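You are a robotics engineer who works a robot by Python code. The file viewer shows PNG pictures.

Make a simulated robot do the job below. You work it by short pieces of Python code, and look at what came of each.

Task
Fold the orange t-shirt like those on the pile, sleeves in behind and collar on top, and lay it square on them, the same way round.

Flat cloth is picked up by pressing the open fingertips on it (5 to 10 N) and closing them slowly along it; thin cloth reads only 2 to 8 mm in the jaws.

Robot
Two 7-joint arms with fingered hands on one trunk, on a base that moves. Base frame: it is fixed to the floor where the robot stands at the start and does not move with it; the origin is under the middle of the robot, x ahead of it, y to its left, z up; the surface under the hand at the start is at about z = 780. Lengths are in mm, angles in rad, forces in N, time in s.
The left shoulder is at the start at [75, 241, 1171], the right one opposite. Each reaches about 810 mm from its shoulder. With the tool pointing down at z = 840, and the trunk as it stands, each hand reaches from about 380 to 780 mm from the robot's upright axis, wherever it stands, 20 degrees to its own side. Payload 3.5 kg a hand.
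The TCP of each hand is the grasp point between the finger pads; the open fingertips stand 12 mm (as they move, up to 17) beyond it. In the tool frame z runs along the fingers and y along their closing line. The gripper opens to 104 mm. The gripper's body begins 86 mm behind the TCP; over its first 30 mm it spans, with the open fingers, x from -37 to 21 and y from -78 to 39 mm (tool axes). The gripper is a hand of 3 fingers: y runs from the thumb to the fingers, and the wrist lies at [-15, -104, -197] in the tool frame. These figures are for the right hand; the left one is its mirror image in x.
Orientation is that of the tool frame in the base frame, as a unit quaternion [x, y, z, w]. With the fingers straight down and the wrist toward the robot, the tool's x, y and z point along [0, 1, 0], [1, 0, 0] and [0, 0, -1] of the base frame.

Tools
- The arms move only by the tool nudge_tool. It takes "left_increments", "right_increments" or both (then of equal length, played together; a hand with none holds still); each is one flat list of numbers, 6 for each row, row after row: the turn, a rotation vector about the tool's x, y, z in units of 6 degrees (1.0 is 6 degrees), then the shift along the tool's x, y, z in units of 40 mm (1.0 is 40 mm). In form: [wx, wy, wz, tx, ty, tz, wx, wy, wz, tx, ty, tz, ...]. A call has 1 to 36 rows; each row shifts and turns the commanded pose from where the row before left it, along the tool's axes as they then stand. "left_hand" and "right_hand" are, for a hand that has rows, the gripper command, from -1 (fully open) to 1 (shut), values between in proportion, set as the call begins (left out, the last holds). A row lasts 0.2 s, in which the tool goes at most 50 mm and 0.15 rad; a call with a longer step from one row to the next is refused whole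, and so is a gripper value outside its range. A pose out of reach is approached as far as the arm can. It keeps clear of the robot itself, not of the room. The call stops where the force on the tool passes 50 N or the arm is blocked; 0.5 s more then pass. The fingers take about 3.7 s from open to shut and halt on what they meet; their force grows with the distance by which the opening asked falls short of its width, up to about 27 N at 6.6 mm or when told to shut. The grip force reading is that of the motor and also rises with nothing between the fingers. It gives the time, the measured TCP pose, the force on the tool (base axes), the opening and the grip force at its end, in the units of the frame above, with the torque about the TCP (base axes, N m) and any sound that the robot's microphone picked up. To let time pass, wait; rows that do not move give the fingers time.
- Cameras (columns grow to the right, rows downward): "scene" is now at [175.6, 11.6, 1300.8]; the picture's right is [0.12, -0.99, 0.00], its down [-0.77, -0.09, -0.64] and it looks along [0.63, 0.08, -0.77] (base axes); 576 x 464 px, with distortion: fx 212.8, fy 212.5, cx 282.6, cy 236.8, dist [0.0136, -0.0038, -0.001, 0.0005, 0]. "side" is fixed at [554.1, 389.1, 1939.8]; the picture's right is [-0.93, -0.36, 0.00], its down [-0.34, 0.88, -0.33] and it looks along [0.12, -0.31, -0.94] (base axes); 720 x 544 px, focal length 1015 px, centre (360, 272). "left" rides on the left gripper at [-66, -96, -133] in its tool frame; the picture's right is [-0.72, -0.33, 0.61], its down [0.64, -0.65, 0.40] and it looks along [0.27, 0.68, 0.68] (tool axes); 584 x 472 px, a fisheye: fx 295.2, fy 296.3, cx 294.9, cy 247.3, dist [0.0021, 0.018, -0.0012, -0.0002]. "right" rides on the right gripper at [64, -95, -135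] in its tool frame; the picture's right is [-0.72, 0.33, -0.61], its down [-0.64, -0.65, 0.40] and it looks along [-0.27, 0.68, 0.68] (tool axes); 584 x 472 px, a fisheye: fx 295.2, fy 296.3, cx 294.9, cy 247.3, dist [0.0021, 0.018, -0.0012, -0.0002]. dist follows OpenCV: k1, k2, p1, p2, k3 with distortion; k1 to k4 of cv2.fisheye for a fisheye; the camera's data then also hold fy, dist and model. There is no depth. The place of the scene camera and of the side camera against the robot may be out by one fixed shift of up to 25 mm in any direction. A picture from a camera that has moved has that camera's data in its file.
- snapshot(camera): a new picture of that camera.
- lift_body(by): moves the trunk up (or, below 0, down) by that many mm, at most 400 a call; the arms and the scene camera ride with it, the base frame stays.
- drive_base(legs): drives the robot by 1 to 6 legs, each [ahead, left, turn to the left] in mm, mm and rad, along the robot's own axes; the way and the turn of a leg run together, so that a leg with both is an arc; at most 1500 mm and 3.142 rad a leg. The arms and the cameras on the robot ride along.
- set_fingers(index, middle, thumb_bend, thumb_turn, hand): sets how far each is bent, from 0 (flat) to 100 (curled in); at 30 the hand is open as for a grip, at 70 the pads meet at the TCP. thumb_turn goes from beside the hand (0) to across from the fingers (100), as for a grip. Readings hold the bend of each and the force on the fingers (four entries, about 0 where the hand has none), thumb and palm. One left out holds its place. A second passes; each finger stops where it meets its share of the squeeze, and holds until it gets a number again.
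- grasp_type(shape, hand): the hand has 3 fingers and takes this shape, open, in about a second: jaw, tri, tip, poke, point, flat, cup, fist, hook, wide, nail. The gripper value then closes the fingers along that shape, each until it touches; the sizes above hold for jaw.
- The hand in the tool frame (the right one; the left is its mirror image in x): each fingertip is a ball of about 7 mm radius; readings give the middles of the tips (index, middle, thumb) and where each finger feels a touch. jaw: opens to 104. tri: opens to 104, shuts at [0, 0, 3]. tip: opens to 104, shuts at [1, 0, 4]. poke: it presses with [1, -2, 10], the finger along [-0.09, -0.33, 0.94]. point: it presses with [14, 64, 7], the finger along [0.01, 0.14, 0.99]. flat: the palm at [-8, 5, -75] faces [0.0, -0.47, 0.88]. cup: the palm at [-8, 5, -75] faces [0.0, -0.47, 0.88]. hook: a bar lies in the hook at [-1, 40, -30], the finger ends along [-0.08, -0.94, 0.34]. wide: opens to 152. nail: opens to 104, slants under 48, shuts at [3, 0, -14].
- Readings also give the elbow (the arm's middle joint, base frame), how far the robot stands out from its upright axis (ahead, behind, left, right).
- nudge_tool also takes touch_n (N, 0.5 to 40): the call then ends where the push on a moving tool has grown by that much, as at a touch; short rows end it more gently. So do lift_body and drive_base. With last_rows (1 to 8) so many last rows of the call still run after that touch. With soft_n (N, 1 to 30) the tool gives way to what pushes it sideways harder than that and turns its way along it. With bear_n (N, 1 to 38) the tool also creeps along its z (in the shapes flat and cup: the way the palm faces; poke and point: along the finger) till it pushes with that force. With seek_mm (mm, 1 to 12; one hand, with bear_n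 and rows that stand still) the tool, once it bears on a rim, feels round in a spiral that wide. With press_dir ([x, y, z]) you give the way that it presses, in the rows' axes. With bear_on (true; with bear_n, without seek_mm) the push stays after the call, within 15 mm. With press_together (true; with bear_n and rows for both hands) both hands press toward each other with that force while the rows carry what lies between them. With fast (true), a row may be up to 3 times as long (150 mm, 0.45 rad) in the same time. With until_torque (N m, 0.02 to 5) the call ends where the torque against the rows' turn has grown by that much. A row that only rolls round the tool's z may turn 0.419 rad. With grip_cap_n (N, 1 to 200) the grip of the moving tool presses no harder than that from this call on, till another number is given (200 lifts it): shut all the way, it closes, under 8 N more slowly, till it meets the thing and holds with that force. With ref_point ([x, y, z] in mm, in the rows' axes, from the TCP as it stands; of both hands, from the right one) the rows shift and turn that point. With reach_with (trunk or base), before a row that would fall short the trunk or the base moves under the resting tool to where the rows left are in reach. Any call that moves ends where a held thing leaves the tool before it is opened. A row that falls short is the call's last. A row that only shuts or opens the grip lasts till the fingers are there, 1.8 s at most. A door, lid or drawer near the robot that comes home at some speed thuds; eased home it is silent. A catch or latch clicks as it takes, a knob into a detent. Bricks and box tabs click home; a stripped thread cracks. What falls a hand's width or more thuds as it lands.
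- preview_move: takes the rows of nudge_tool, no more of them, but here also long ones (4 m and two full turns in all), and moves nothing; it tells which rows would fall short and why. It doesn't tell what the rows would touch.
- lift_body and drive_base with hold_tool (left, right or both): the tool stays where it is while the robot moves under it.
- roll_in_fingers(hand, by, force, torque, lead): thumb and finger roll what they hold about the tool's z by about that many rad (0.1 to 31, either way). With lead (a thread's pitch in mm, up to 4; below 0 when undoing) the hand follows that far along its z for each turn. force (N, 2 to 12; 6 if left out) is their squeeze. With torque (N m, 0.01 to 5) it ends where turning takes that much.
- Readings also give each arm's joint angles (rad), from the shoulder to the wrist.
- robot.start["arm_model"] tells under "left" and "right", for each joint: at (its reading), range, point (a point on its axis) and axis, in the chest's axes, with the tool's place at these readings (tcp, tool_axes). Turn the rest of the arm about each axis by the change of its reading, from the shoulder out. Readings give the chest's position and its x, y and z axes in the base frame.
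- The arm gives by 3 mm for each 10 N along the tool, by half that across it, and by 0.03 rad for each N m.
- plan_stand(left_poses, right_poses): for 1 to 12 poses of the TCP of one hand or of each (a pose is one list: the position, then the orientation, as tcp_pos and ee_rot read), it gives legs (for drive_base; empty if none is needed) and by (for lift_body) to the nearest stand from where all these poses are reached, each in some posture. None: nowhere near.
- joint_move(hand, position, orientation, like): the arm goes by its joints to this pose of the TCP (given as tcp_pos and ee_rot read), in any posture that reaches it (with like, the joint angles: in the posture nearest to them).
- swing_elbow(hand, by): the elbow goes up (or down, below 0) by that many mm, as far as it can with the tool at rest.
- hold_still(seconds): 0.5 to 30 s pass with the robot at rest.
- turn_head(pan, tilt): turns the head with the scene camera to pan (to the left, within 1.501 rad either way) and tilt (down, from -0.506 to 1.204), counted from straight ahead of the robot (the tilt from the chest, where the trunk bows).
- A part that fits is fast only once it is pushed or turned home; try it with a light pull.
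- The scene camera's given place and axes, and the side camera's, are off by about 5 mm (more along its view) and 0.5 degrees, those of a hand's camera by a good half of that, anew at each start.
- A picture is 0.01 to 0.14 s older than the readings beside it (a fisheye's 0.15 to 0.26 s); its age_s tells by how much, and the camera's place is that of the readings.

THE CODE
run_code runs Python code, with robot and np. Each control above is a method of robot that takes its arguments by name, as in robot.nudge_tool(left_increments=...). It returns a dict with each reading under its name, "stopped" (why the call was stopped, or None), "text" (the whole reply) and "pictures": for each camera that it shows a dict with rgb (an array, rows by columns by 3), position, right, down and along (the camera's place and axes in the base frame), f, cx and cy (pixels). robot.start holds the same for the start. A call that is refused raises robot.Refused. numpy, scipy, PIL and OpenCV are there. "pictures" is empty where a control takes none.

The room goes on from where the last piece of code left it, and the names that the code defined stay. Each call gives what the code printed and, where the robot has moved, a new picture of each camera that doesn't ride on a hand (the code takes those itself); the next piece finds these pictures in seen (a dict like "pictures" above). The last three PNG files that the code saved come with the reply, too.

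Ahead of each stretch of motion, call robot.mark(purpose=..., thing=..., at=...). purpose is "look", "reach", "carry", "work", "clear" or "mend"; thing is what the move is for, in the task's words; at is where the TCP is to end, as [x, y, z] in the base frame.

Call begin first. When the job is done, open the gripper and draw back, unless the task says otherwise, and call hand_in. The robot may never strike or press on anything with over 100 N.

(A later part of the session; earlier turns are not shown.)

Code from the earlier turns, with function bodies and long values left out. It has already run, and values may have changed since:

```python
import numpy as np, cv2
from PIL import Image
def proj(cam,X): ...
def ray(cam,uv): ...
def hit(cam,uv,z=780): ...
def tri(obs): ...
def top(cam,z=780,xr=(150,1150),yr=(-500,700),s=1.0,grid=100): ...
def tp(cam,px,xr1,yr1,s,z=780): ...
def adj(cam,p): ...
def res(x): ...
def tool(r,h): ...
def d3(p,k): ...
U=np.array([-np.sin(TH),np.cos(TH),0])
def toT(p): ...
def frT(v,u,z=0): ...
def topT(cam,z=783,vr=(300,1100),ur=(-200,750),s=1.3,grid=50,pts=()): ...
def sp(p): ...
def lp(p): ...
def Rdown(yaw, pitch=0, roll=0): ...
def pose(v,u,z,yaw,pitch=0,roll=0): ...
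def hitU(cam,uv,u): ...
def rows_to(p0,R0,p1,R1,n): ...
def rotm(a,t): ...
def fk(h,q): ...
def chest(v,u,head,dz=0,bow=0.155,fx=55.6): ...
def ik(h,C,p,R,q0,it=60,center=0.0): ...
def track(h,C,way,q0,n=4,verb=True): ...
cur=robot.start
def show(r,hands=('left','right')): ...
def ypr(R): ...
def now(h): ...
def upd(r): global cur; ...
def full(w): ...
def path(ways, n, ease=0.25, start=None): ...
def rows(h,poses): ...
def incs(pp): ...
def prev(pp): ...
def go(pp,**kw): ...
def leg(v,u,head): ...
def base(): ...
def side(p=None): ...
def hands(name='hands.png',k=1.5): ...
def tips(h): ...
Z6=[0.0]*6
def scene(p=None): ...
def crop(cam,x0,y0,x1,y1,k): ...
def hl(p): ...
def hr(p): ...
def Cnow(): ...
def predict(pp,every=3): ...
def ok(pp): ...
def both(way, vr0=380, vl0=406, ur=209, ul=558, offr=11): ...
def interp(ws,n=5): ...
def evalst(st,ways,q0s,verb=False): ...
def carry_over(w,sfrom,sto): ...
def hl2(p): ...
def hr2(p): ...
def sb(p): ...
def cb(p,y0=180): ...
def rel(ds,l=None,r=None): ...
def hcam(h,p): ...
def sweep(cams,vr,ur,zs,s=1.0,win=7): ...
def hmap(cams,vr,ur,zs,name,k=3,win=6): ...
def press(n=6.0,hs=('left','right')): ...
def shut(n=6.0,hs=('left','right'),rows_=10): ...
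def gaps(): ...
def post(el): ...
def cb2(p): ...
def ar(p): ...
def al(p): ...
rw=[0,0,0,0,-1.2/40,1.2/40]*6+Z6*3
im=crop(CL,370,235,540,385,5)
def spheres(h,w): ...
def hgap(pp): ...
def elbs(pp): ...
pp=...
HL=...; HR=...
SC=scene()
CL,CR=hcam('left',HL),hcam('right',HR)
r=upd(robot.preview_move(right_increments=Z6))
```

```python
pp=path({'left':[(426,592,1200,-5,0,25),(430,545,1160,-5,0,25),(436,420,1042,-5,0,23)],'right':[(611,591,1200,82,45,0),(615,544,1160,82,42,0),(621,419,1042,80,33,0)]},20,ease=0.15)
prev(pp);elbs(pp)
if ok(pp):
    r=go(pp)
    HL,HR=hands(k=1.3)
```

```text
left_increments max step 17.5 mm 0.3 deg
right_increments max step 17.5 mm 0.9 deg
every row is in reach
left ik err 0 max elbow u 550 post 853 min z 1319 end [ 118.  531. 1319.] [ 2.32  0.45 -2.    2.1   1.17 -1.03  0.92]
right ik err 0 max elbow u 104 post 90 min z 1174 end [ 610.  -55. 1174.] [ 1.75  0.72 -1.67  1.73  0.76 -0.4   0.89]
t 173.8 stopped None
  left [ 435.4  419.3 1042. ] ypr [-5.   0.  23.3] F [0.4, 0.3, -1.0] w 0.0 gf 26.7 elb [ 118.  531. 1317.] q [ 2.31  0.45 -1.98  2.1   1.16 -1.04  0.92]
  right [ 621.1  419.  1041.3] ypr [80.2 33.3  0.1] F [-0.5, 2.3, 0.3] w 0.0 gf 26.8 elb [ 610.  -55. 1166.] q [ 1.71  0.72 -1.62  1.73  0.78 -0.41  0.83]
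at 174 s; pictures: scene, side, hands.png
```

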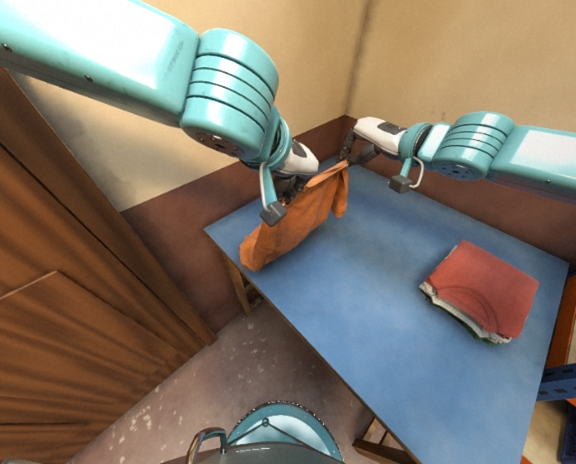

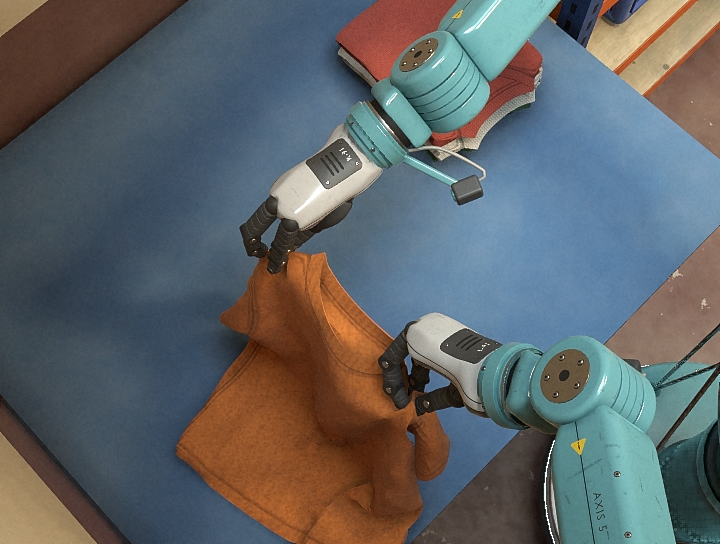

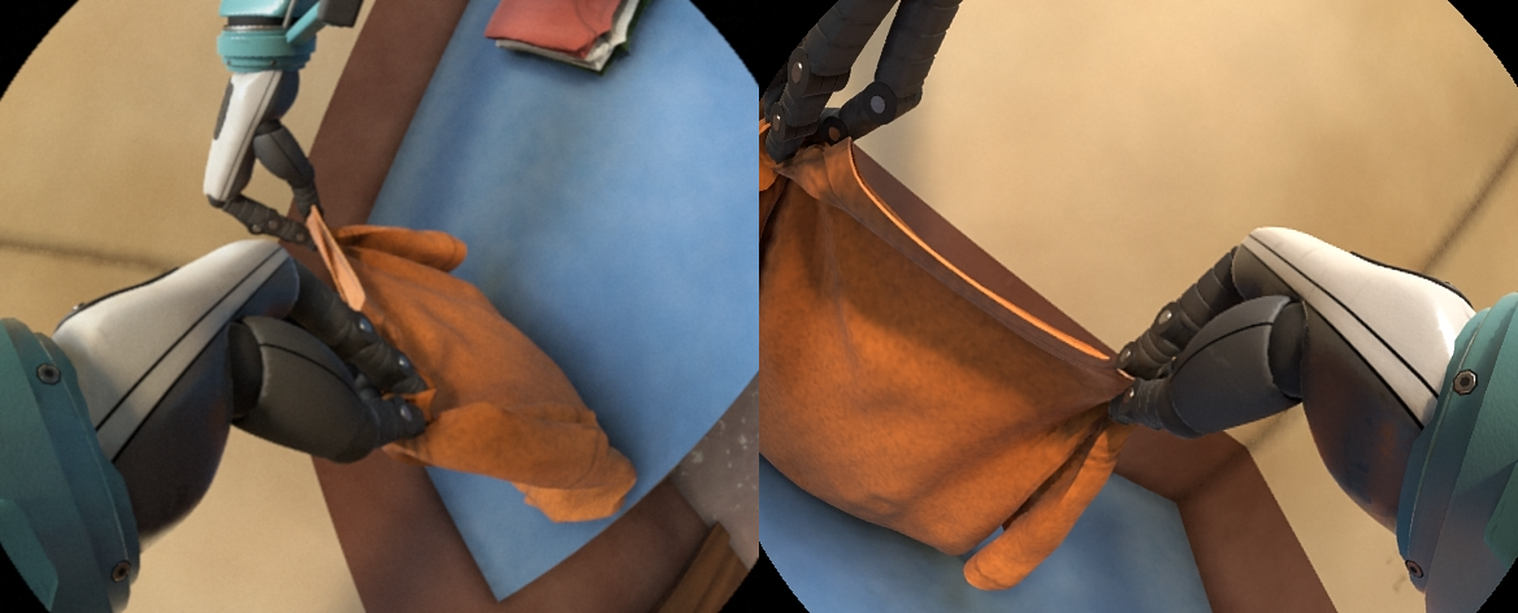

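```python
print(now('left'), now('right'), base(), gaps())
```

```text
left [[-7.1, 4.1, 5.4], [12.1, 3.2, 2.3], [0.5, -8.3, 3.7]] gaps [0.6 2.4]
  right [[6.8, 0.7, 4.6], [-14.2, 2.7, 5.5], [-3.3, -4.8, 3.5]] gaps [-2.4 -0.6]
[ 4.35400733e+02  4.19320595e+02  1.04200000e+03 -5.04592522e+00
  4.33452616e-02  2.33222982e+01] [6.21120259e+02 4.18977283e+02 1.04130000e+03 8.02358113e+01
 3.33069955e+01 1.31079235e-01] [91.9 57.2 39.9] None
at 174 s; pictures: none, as the robot has not moved
```

```python
S=side();Sc=scene()
Image.fromarray(S['rgb']).resize((1440,1088),Image.LANCZOS).save('side.png')
Image.fromarray(Sc['rgb']).resize((1152,928),Image.LANCZOS).save('scene.png')
HL,HR=hands(k=1.4)
```

```text
at 174 s; pictures: side.png, scene.png, hands.png
```

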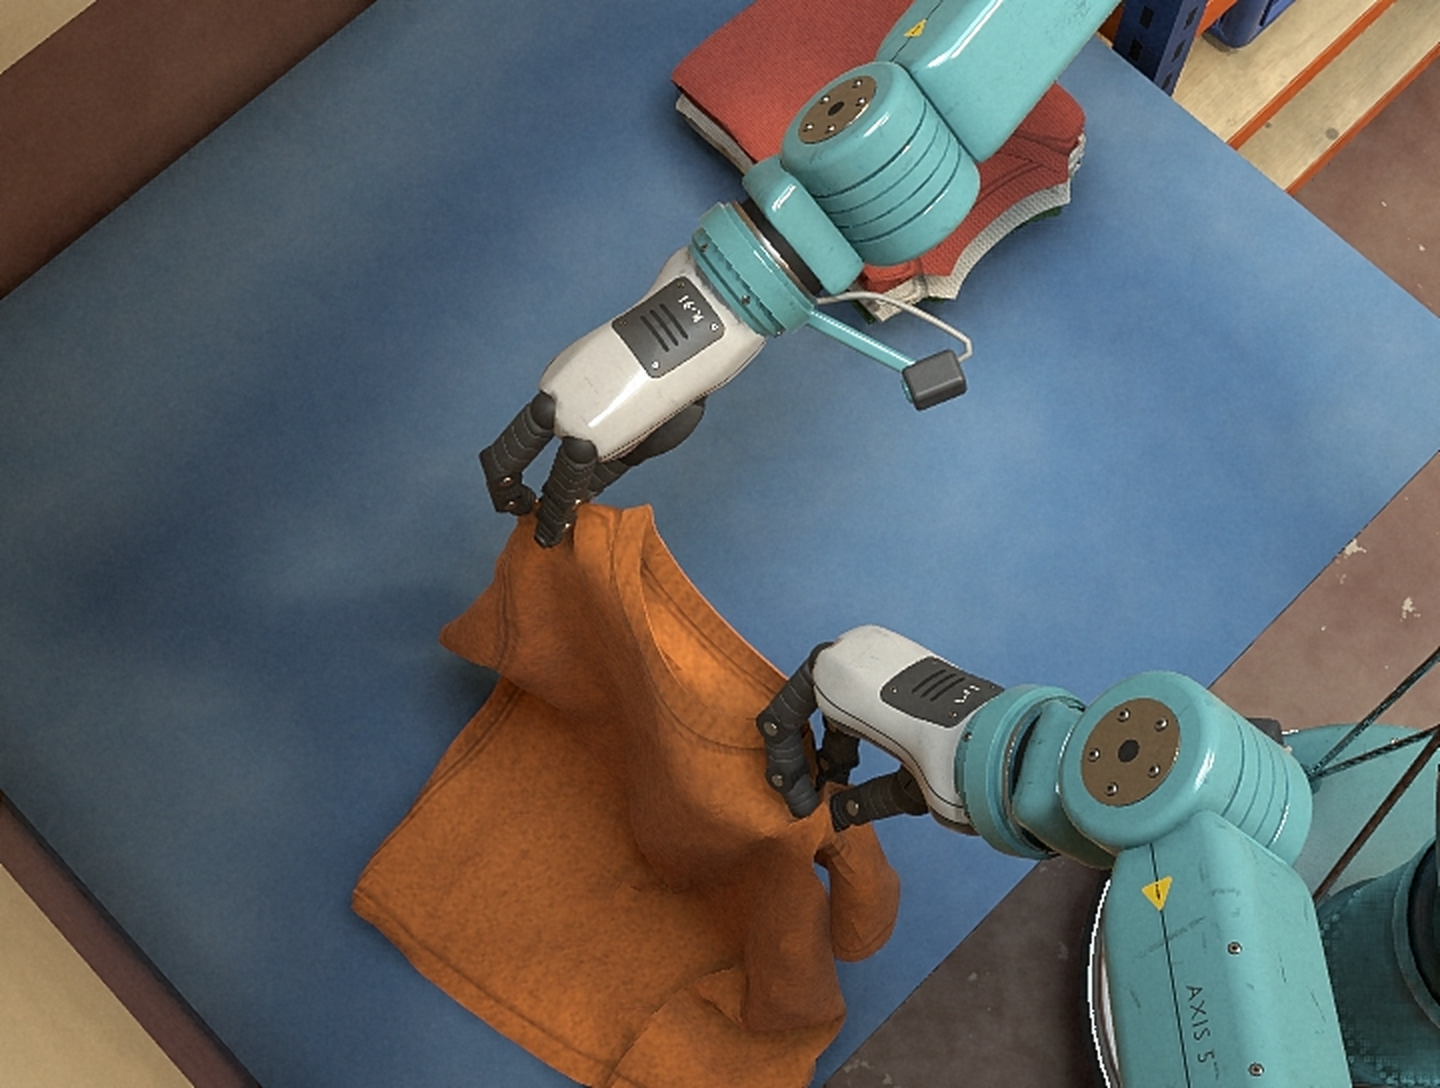

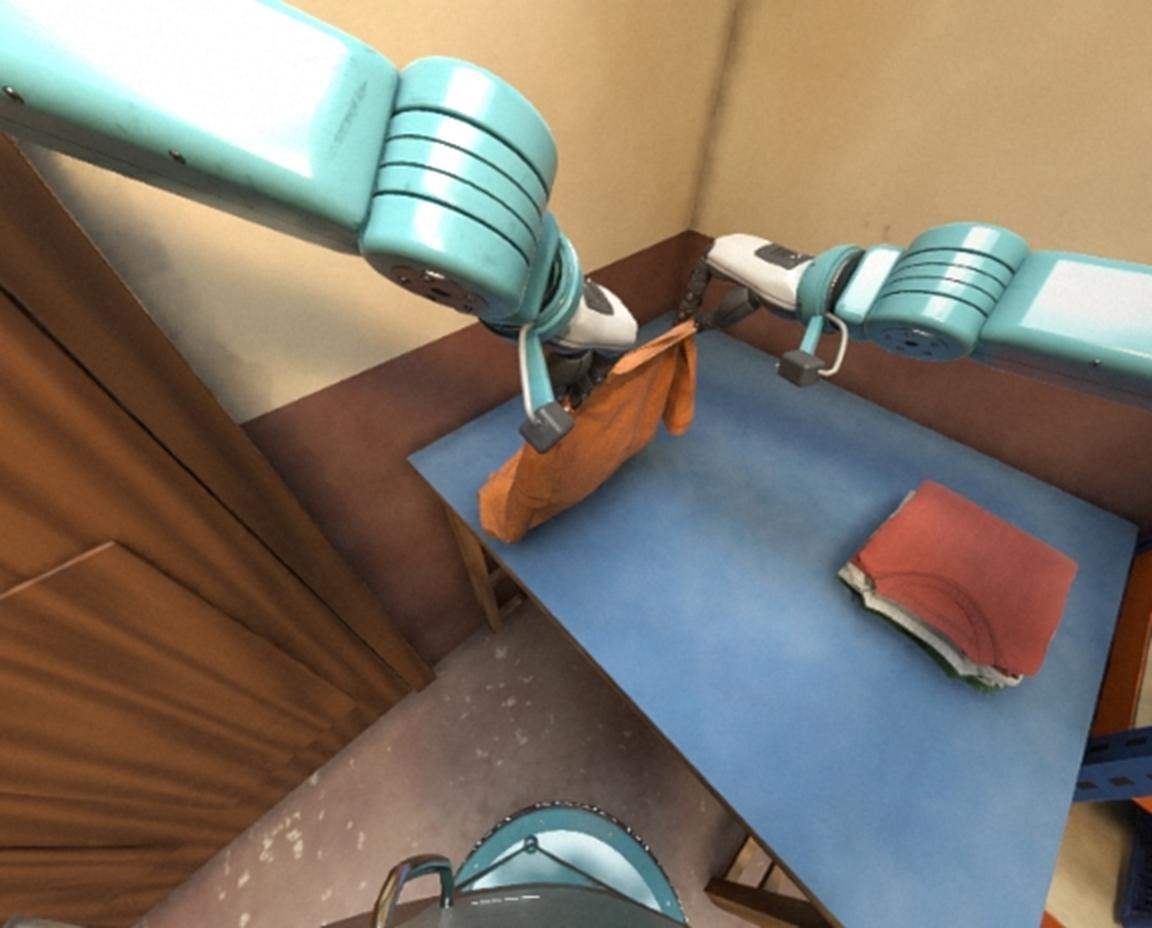

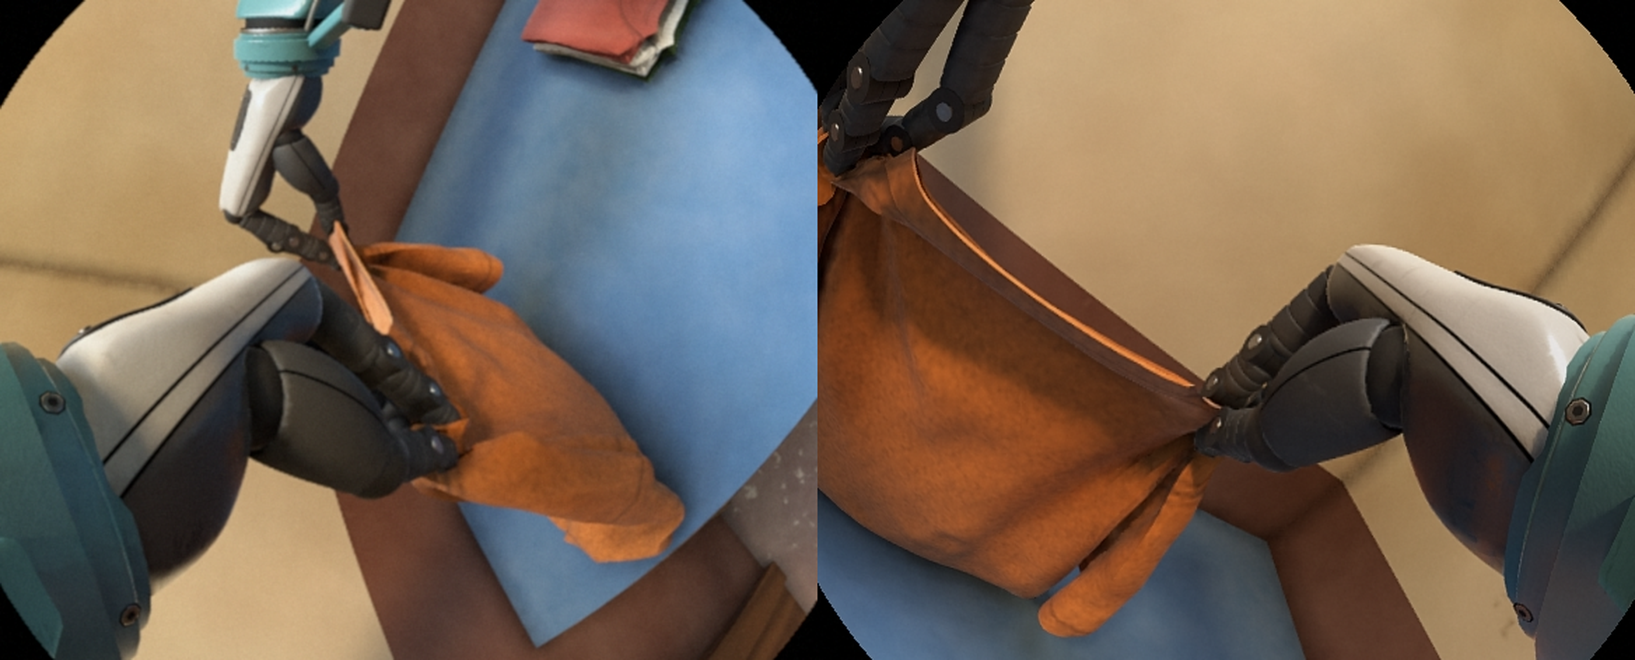

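```python
robot.mark(purpose='mend',thing='orange t-shirt',at=[float(x) for x in frT(618,180,805)])
r=upd(robot.drive_base(legs=[leg(70,75,15)],hold_tool='both'));show(r)
print(base(),now('left').round(0),now('right').round(0));gaps()
```

```text
t 178.4 stopped None
  left [ 436.3  419.  1041.8] ypr [-5.3  0.2 22.9] F [-0.6, -0.8, -1.6] w 0.0 gf 27.1 elb [ 174.  591. 1296.] q [ 2.5   0.94 -2.16  2.46  1.13 -1.3   1.07]
  right [ 621.6  419.  1041.9] ypr [80.2 33.2  0. ] F [0.1, 0.4, -0.3] w 0.0 gf 27.0 elb [ 462.    7. 1257.] q [ 2.1  -0.18 -2.43  1.03  1.22  0.33  1.11]
[74.5 79.2 14.8] [ 436.  419. 1042.   -5.    0.   23.] [ 622.  419. 1042.   80.   33.    0.]
  left [[-7.1, 4.1, 5.4], [12.1, 3.2, 2.3], [0.5, -8.3, 3.7]] gaps [0.6 2.4]
  right [[6.8, 0.7, 4.6], [-14.2, 2.7, 5.5], [-3.3, -4.8, 3.5]] gaps [-2.4 -0.6]
at 179 s; pictures: scene, side
```

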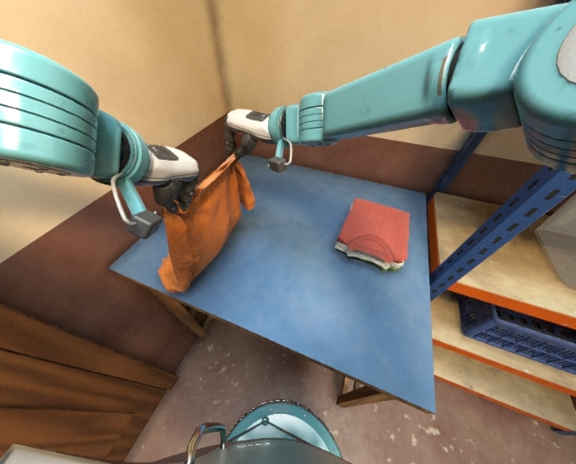

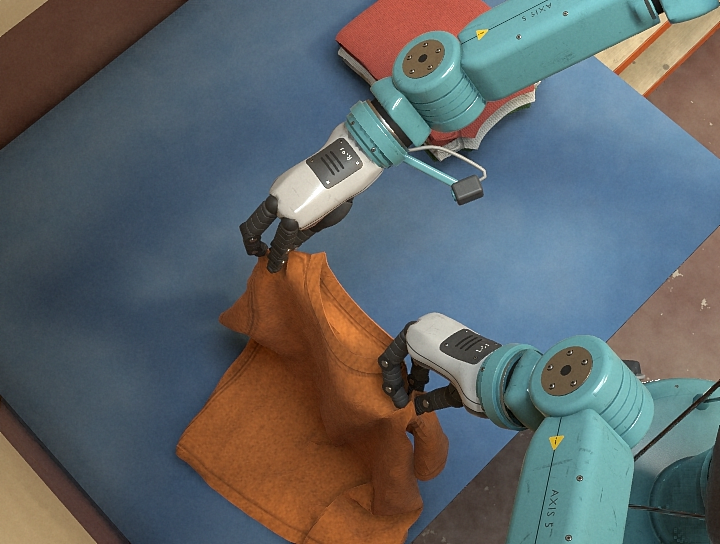

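```python
pp=path({'left':[(437,340,965,-5,0,17),(438,262,887,-5,0,12)],'right':[(621,338,965,75,26,0),(620,258,887,70,19,0)]},12)
prev(pp);elbs(pp);print(hgap(pp));predict(pp,4)
pp2=path({'left':[(437,340,965,-5,0,17),(438,262,887,-5,0,12),(438,190,808,-5,0,8)],'right':[(621,338,965,75,26,0),(620,258,887,70,19,0),(618,186,808,65,12,0)]},16)
prev(pp2);elbs(pp2);print(hgap(pp2))
```

```text
left_increments max step 22.3 mm 1.2 deg
right_increments max step 22.6 mm 1.8 deg
every row is in reach
left ik err 1 max elbow u 590 post 697 min z 1220 end [ 340.  489. 1220.] [ 1.96  0.38 -2.15  2.37  0.72 -1.38  1.79]
right ik err 0 max elbow u 2 post 139 min z 1138 end [ 510. -153. 1138.] [ 1.65  0.41 -1.89  1.54  0.92 -0.3   0.67]
56.60721125048572
l [437. 372. 996.  -5.   0.  19.] e1 elb [ 227.  569. 1292.] u range 67 594 q4,6,7 [ 2.48 -1.29  1.34]
l [437. 308. 934.  -5.   0.  15.] e0 elb [ 299.  527. 1260.] u range 44 558 q4,6,7 [ 2.45 -1.34  1.64]
l [438. 262. 887.  -5.   0.  12.] e0 elb [ 340.  489. 1220.] u range 36 524 q4,6,7 [ 2.37 -1.38  1.79]
r [621. 371. 996.  77.  29.   0.] e0 elb [ 489.  -43. 1242.] u range -80 147 q4,6,7 [1.26 0.13 0.8 ]
r [621. 306. 934.  73.  23.   0.] e0 elb [ 512. -118. 1168.] u range -132 149 q4,6,7 [ 1.45 -0.21  0.63]
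r [620. 258. 887.  70.  19.   0.] e0 elb [ 510. -153. 1138.] u range -165 145 q4,6,7 [ 1.54 -0.3   0.67]
left_increments max step 25.1 mm 1.3 deg
right_increments max step 25.1 mm 2.0 deg
every row is in reach
left ik err 1 max elbow u 590 post 625 min z 1146 end [ 374.  425. 1146.] [ 1.7   0.14 -2.18  2.14  0.57 -1.4   1.93]
right ik err 0 max elbow u 2 post 139 min z 1100 end [ 499. -192. 1100.] [ 1.5   0.53 -1.89  1.58  0.78 -0.36  0.71]
42.06881520046608
at 179 s; pictures: scene, side
```

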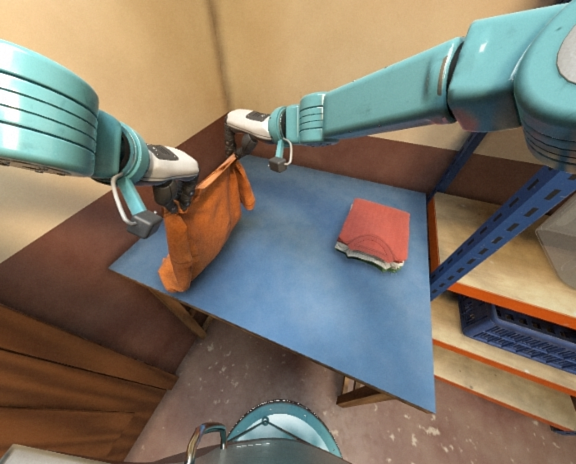

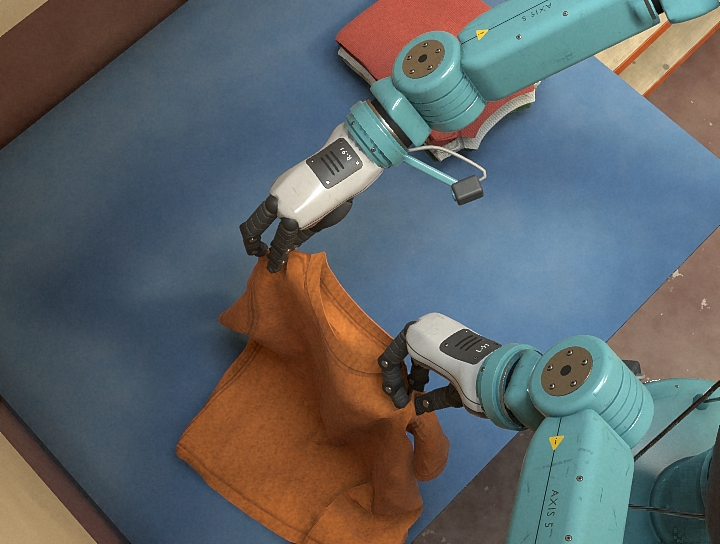

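```python
r=go(pp);gaps()
S=side();Sc=scene()
Image.fromarray(S['rgb']).resize((1440,1088),Image.LANCZOS).save('side.png')
Image.fromarray(Sc['rgb']).resize((1152,928),Image.LANCZOS).save('scene.png')
HL,HR=hands(k=1.4)
```

```text
t 181.9 stopped None
  left [437.7 262.2 887. ] ypr [-5.3  0.2 11.9] F [-0.4, 0.2, -0.9] w 0.0 gf 27.4 elb [ 339.  492. 1215.] q [ 1.95  0.39 -2.13  2.37  0.72 -1.39  1.78]
  right [619.1 258.5 886.8] ypr [69.9 19.   0. ] F [-0.9, 0.5, 0.4] w 0.0 gf 27.1 elb [ 512. -148. 1150.] q [ 1.71  0.39 -1.97  1.55  0.83 -0.25  0.83]
  left [[-6.9, 3.0, 3.6], [12.1, 3.2, 2.3], [0.5, -8.3, 3.7]] gaps [-0.5  2.4]
  right [[6.7, 2.1, 3.7], [-14.2, 2.7, 5.5], [-3.3, -4.8, 3.5]] gaps [-1.8 -0.6]
at 182 s; pictures: scene, side, side.png, scene.png, hands.png
```

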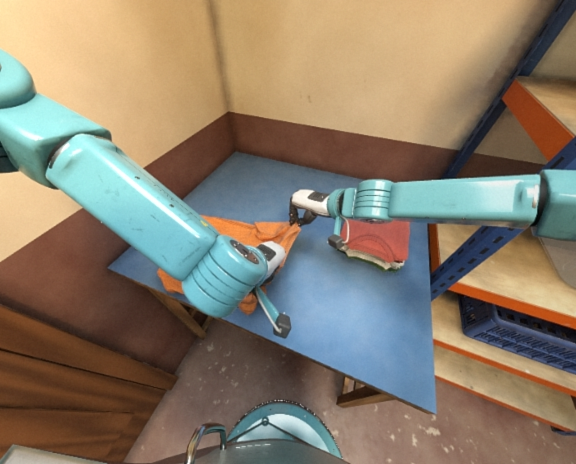

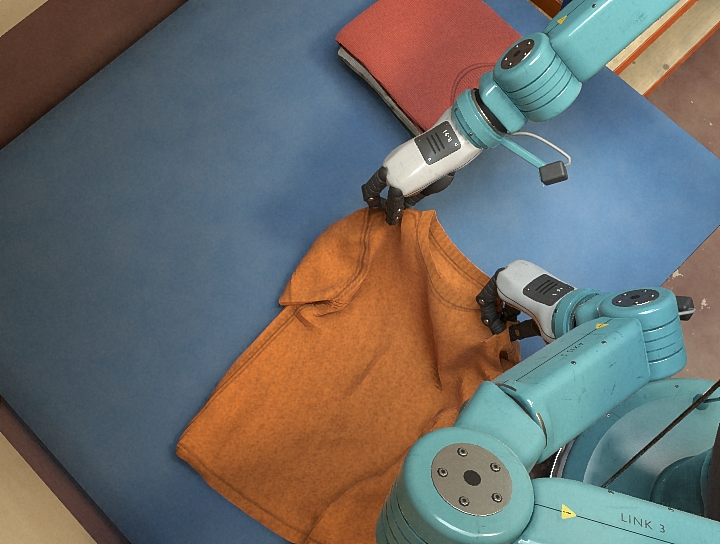

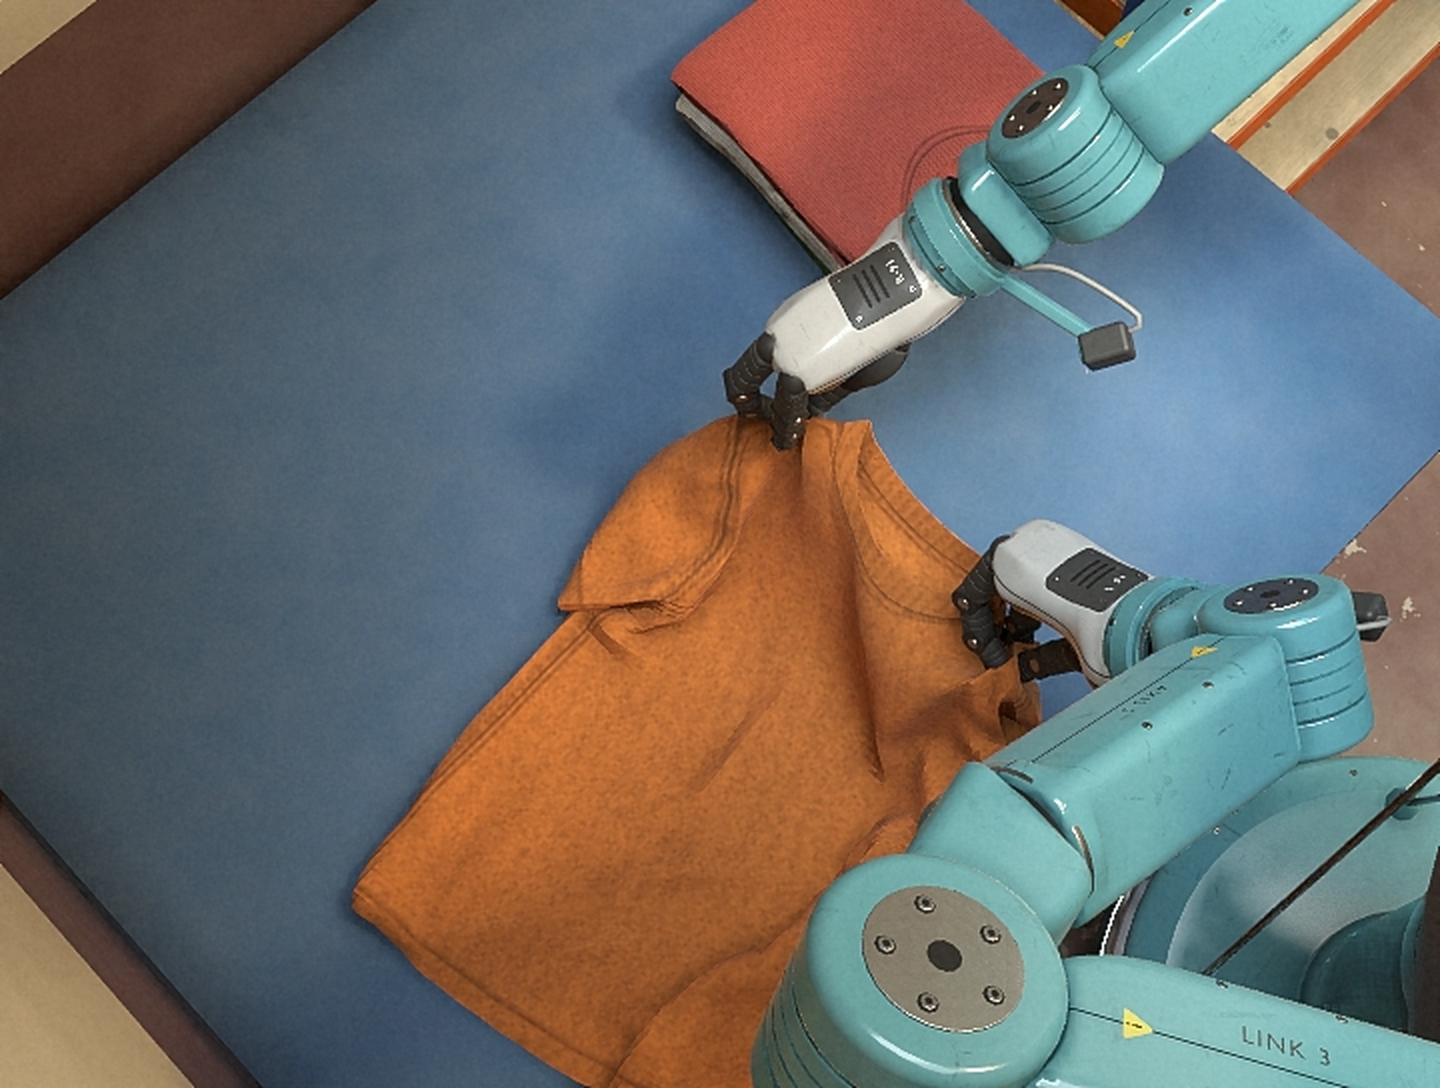

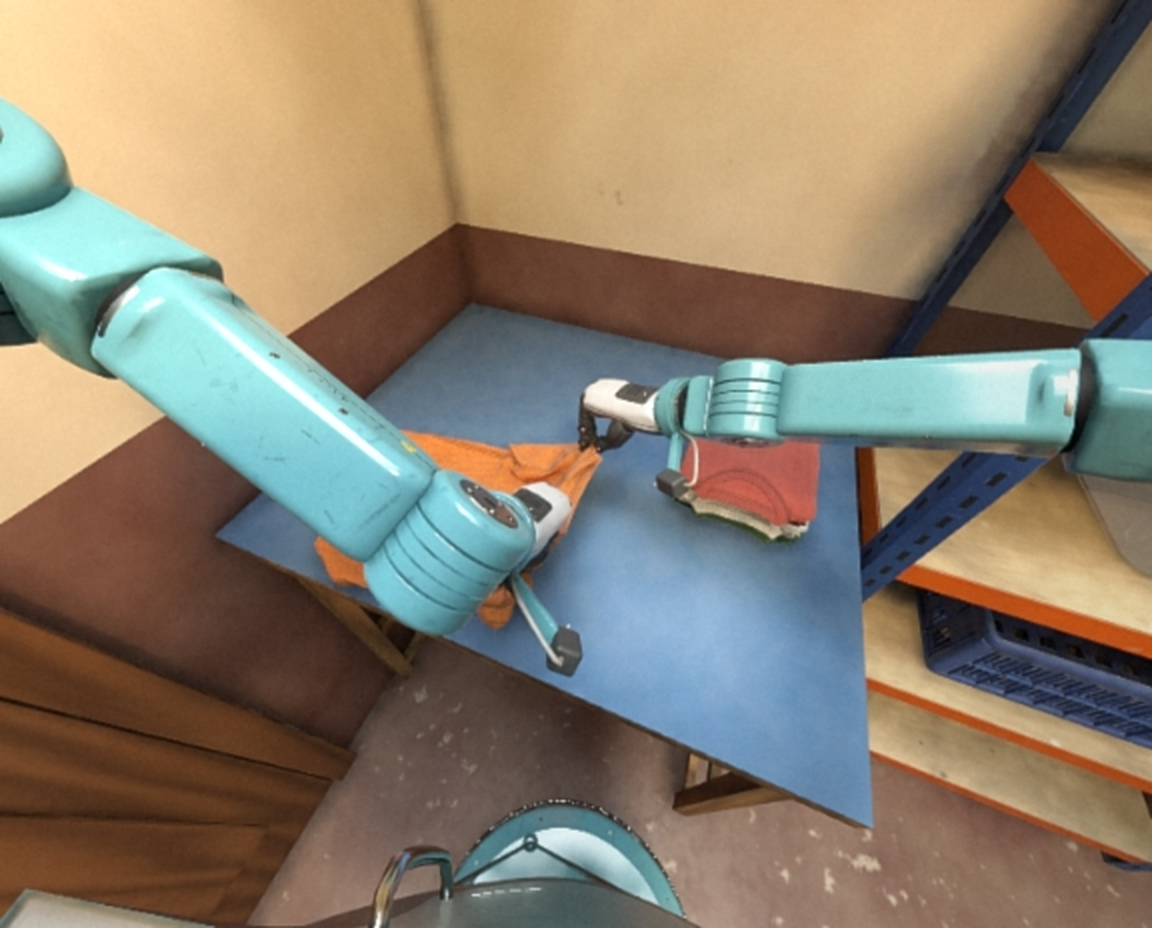

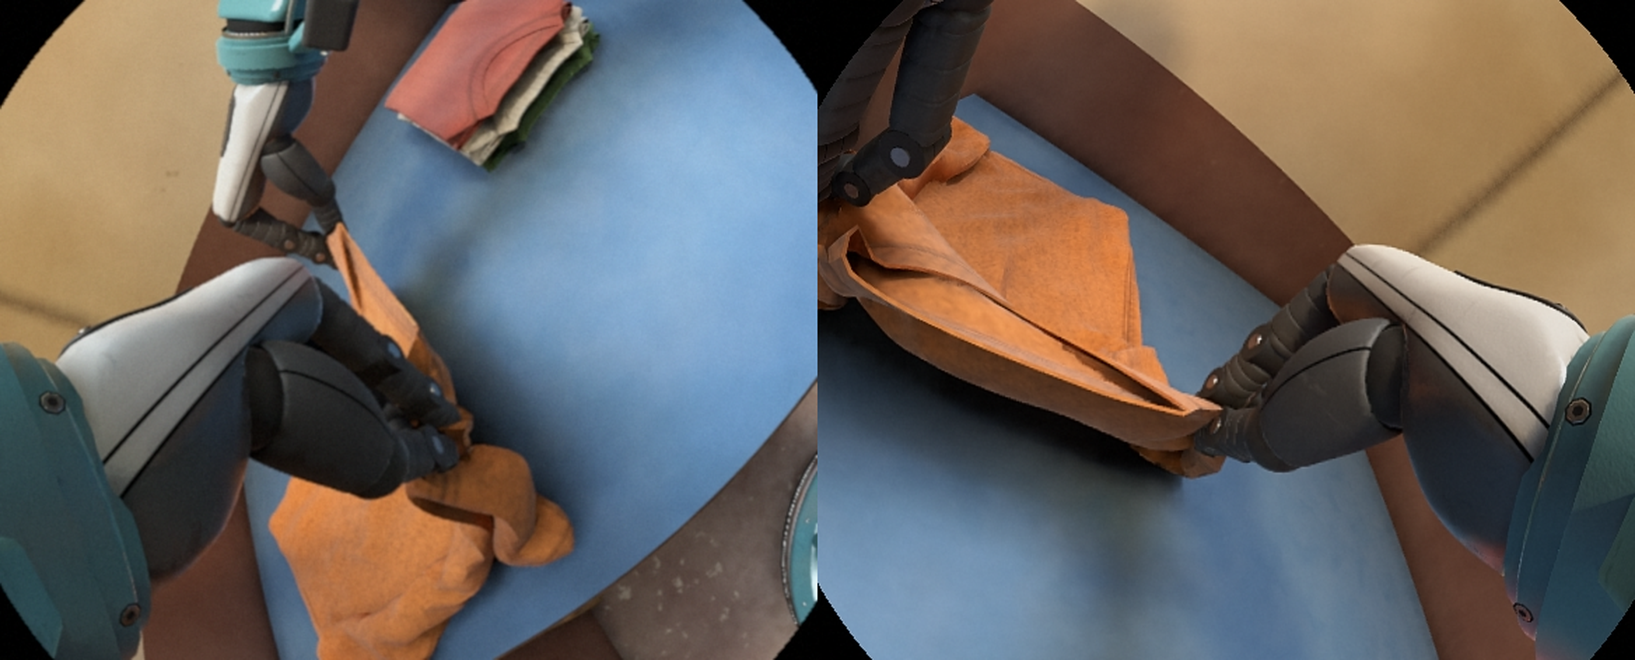

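```python
pp=path({'left':[(438,215,840,-5,0,10),(438,186,806,-5,0,8)],'right':[(619,211,840,67,15,0),(618,182,806,65,12,0)]},8)
prev(pp);print(hgap(pp))
r=go(pp);gaps()
S=side();Sc=scene()
Image.fromarray(S['rgb']).resize((1440,1088),Image.LANCZOS).save('side.png')
HL,HR=hands(k=1.4)
```

```text
left_increments max step 16.9 mm 0.7 deg
right_increments max step 16.9 mm 1.3 deg
every row is in reach
42.06881520046608
t 184.1 stopped None
  left [438.7 186.7 806.1] ypr [-4.8 -0.3  8.1] F [-0.1, 0.1, -0.2] w 0.0 gf 27.0 elb [ 359.  443. 1101.] q [ 1.54  0.22 -2.03  2.13  0.51 -1.5   1.76]
  right [618.7 182.  806.6] ypr [65.  12.   0.1] F [-0.8, 0.7, 0.6] w 0.0 gf 26.9 elb [ 501. -189. 1113.] q [ 1.56  0.52 -1.99  1.59  0.72 -0.31  0.83]
  left [[-6.9, 3.0, 3.6], [12.1, 3.2, 2.3], [0.5, -8.3, 3.7]] gaps [-0.5  2.4]
  right [[6.7, 2.1, 3.7], [-14.2, 2.7, 5.5], [-3.3, -4.8, 3.5]] gaps [-1.8 -0.6]
at 184 s; pictures: scene, side, side.png, hands.png
```

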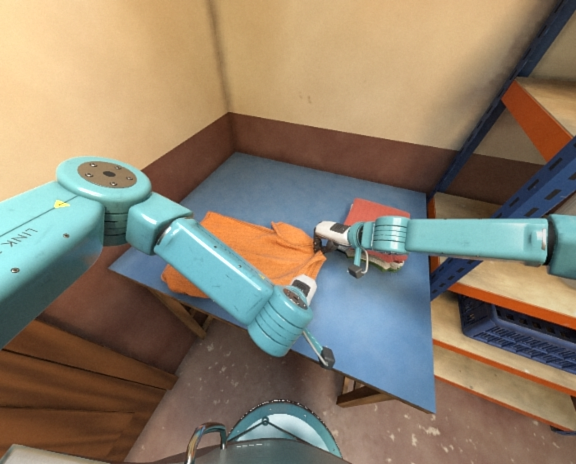

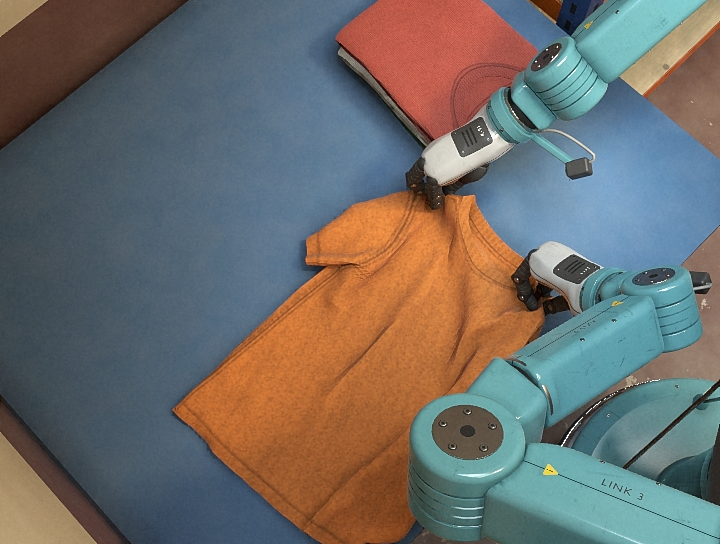

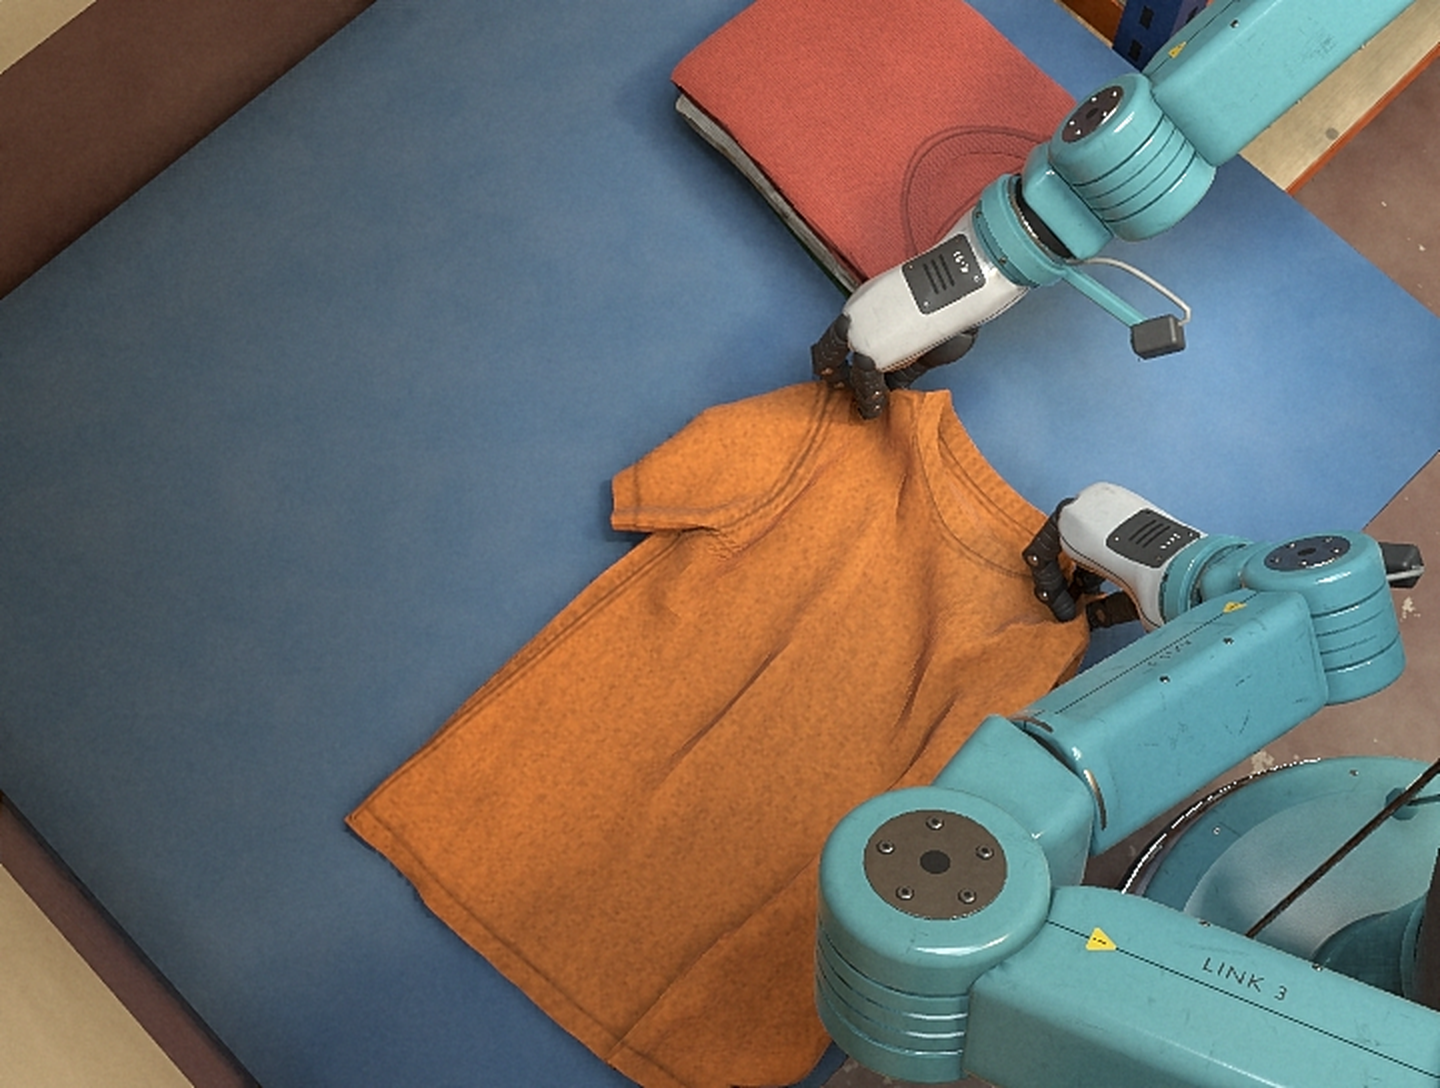

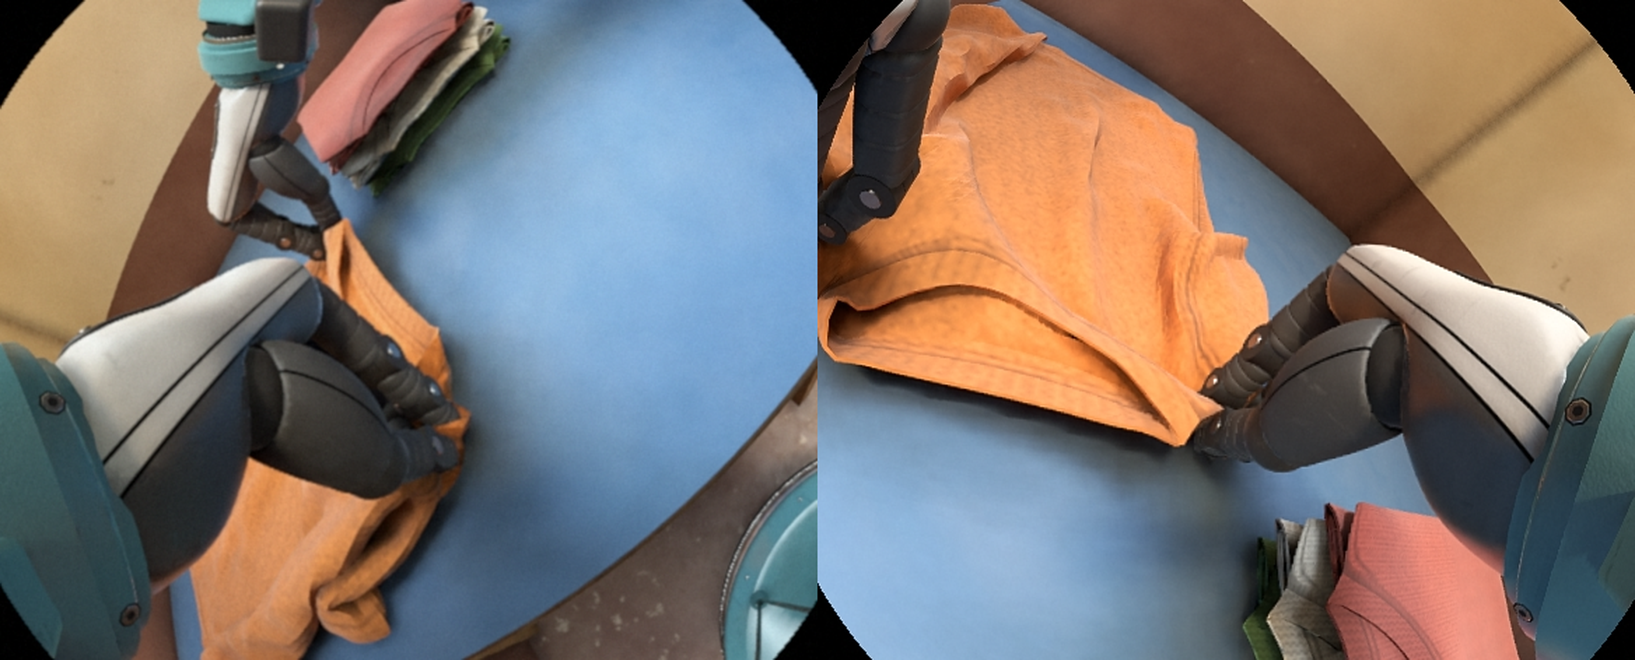

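```python
robot.mark(purpose='clear',thing='orange t-shirt',at=[float(x) for x in frT(438,186,850)])
r=upd(robot.nudge_tool(left_increments=Z6*5,right_increments=Z6*5,left_hand=0.1,right_hand=0.1));show(r)
pp=path({'left':[(438,188,850,-5,0,6),(425,270,930,-4,0,0),(400,450,960,-4,0,0)],'right':[(616,172,850,65,12,0),(590,160,925,45,6,0),(500,170,950,10,0,0)]},16)
prev(pp);print(hgap(pp));elbs(pp)
```

```text
t 186.1 stopped None
  left [438.5 186.5 806.2] ypr [-4.8 -0.3  8.1] F [-0.2, 0.4, 0.0] w 47.6 gf 0.1 elb [ 359.  443. 1102.] q [ 1.54  0.22 -2.03  2.13  0.51 -1.5   1.76]
  right [618.5 181.9 806.4] ypr [65.  12.   0.1] F [-0.7, 0.4, 0.7] w 45.6 gf 0.1 elb [ 501. -189. 1113.] q [ 1.56  0.52 -1.99  1.59  0.72 -0.31  0.84]
left_increments max step 30.0 mm 1.8 deg
right_increments max step 21.9 mm 6.1 deg
left hand would fall short: row 9, 10 (row 9: joint 4 at its end (1 is at the shoulder); short by 9.0 mm and 0.0 rad; another posture of the arm reaches the last pose; with reach_with the robot looks for a place from which the rows are in reach)
44.199016924824804
left ik err 10 max elbow u 633 post 650 min z 1106 end [  69.  633. 1182.] [ 2.18  1.46 -2.09  2.44  1.1  -0.99  0.8 ]
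right ik err 0 max elbow u -115 post 140 min z 1119 end [ 510. -115. 1197.] [ 1.84  0.29 -1.75  2.13  0.98 -1.63  1.95]
at 186 s; pictures: scene, side
```

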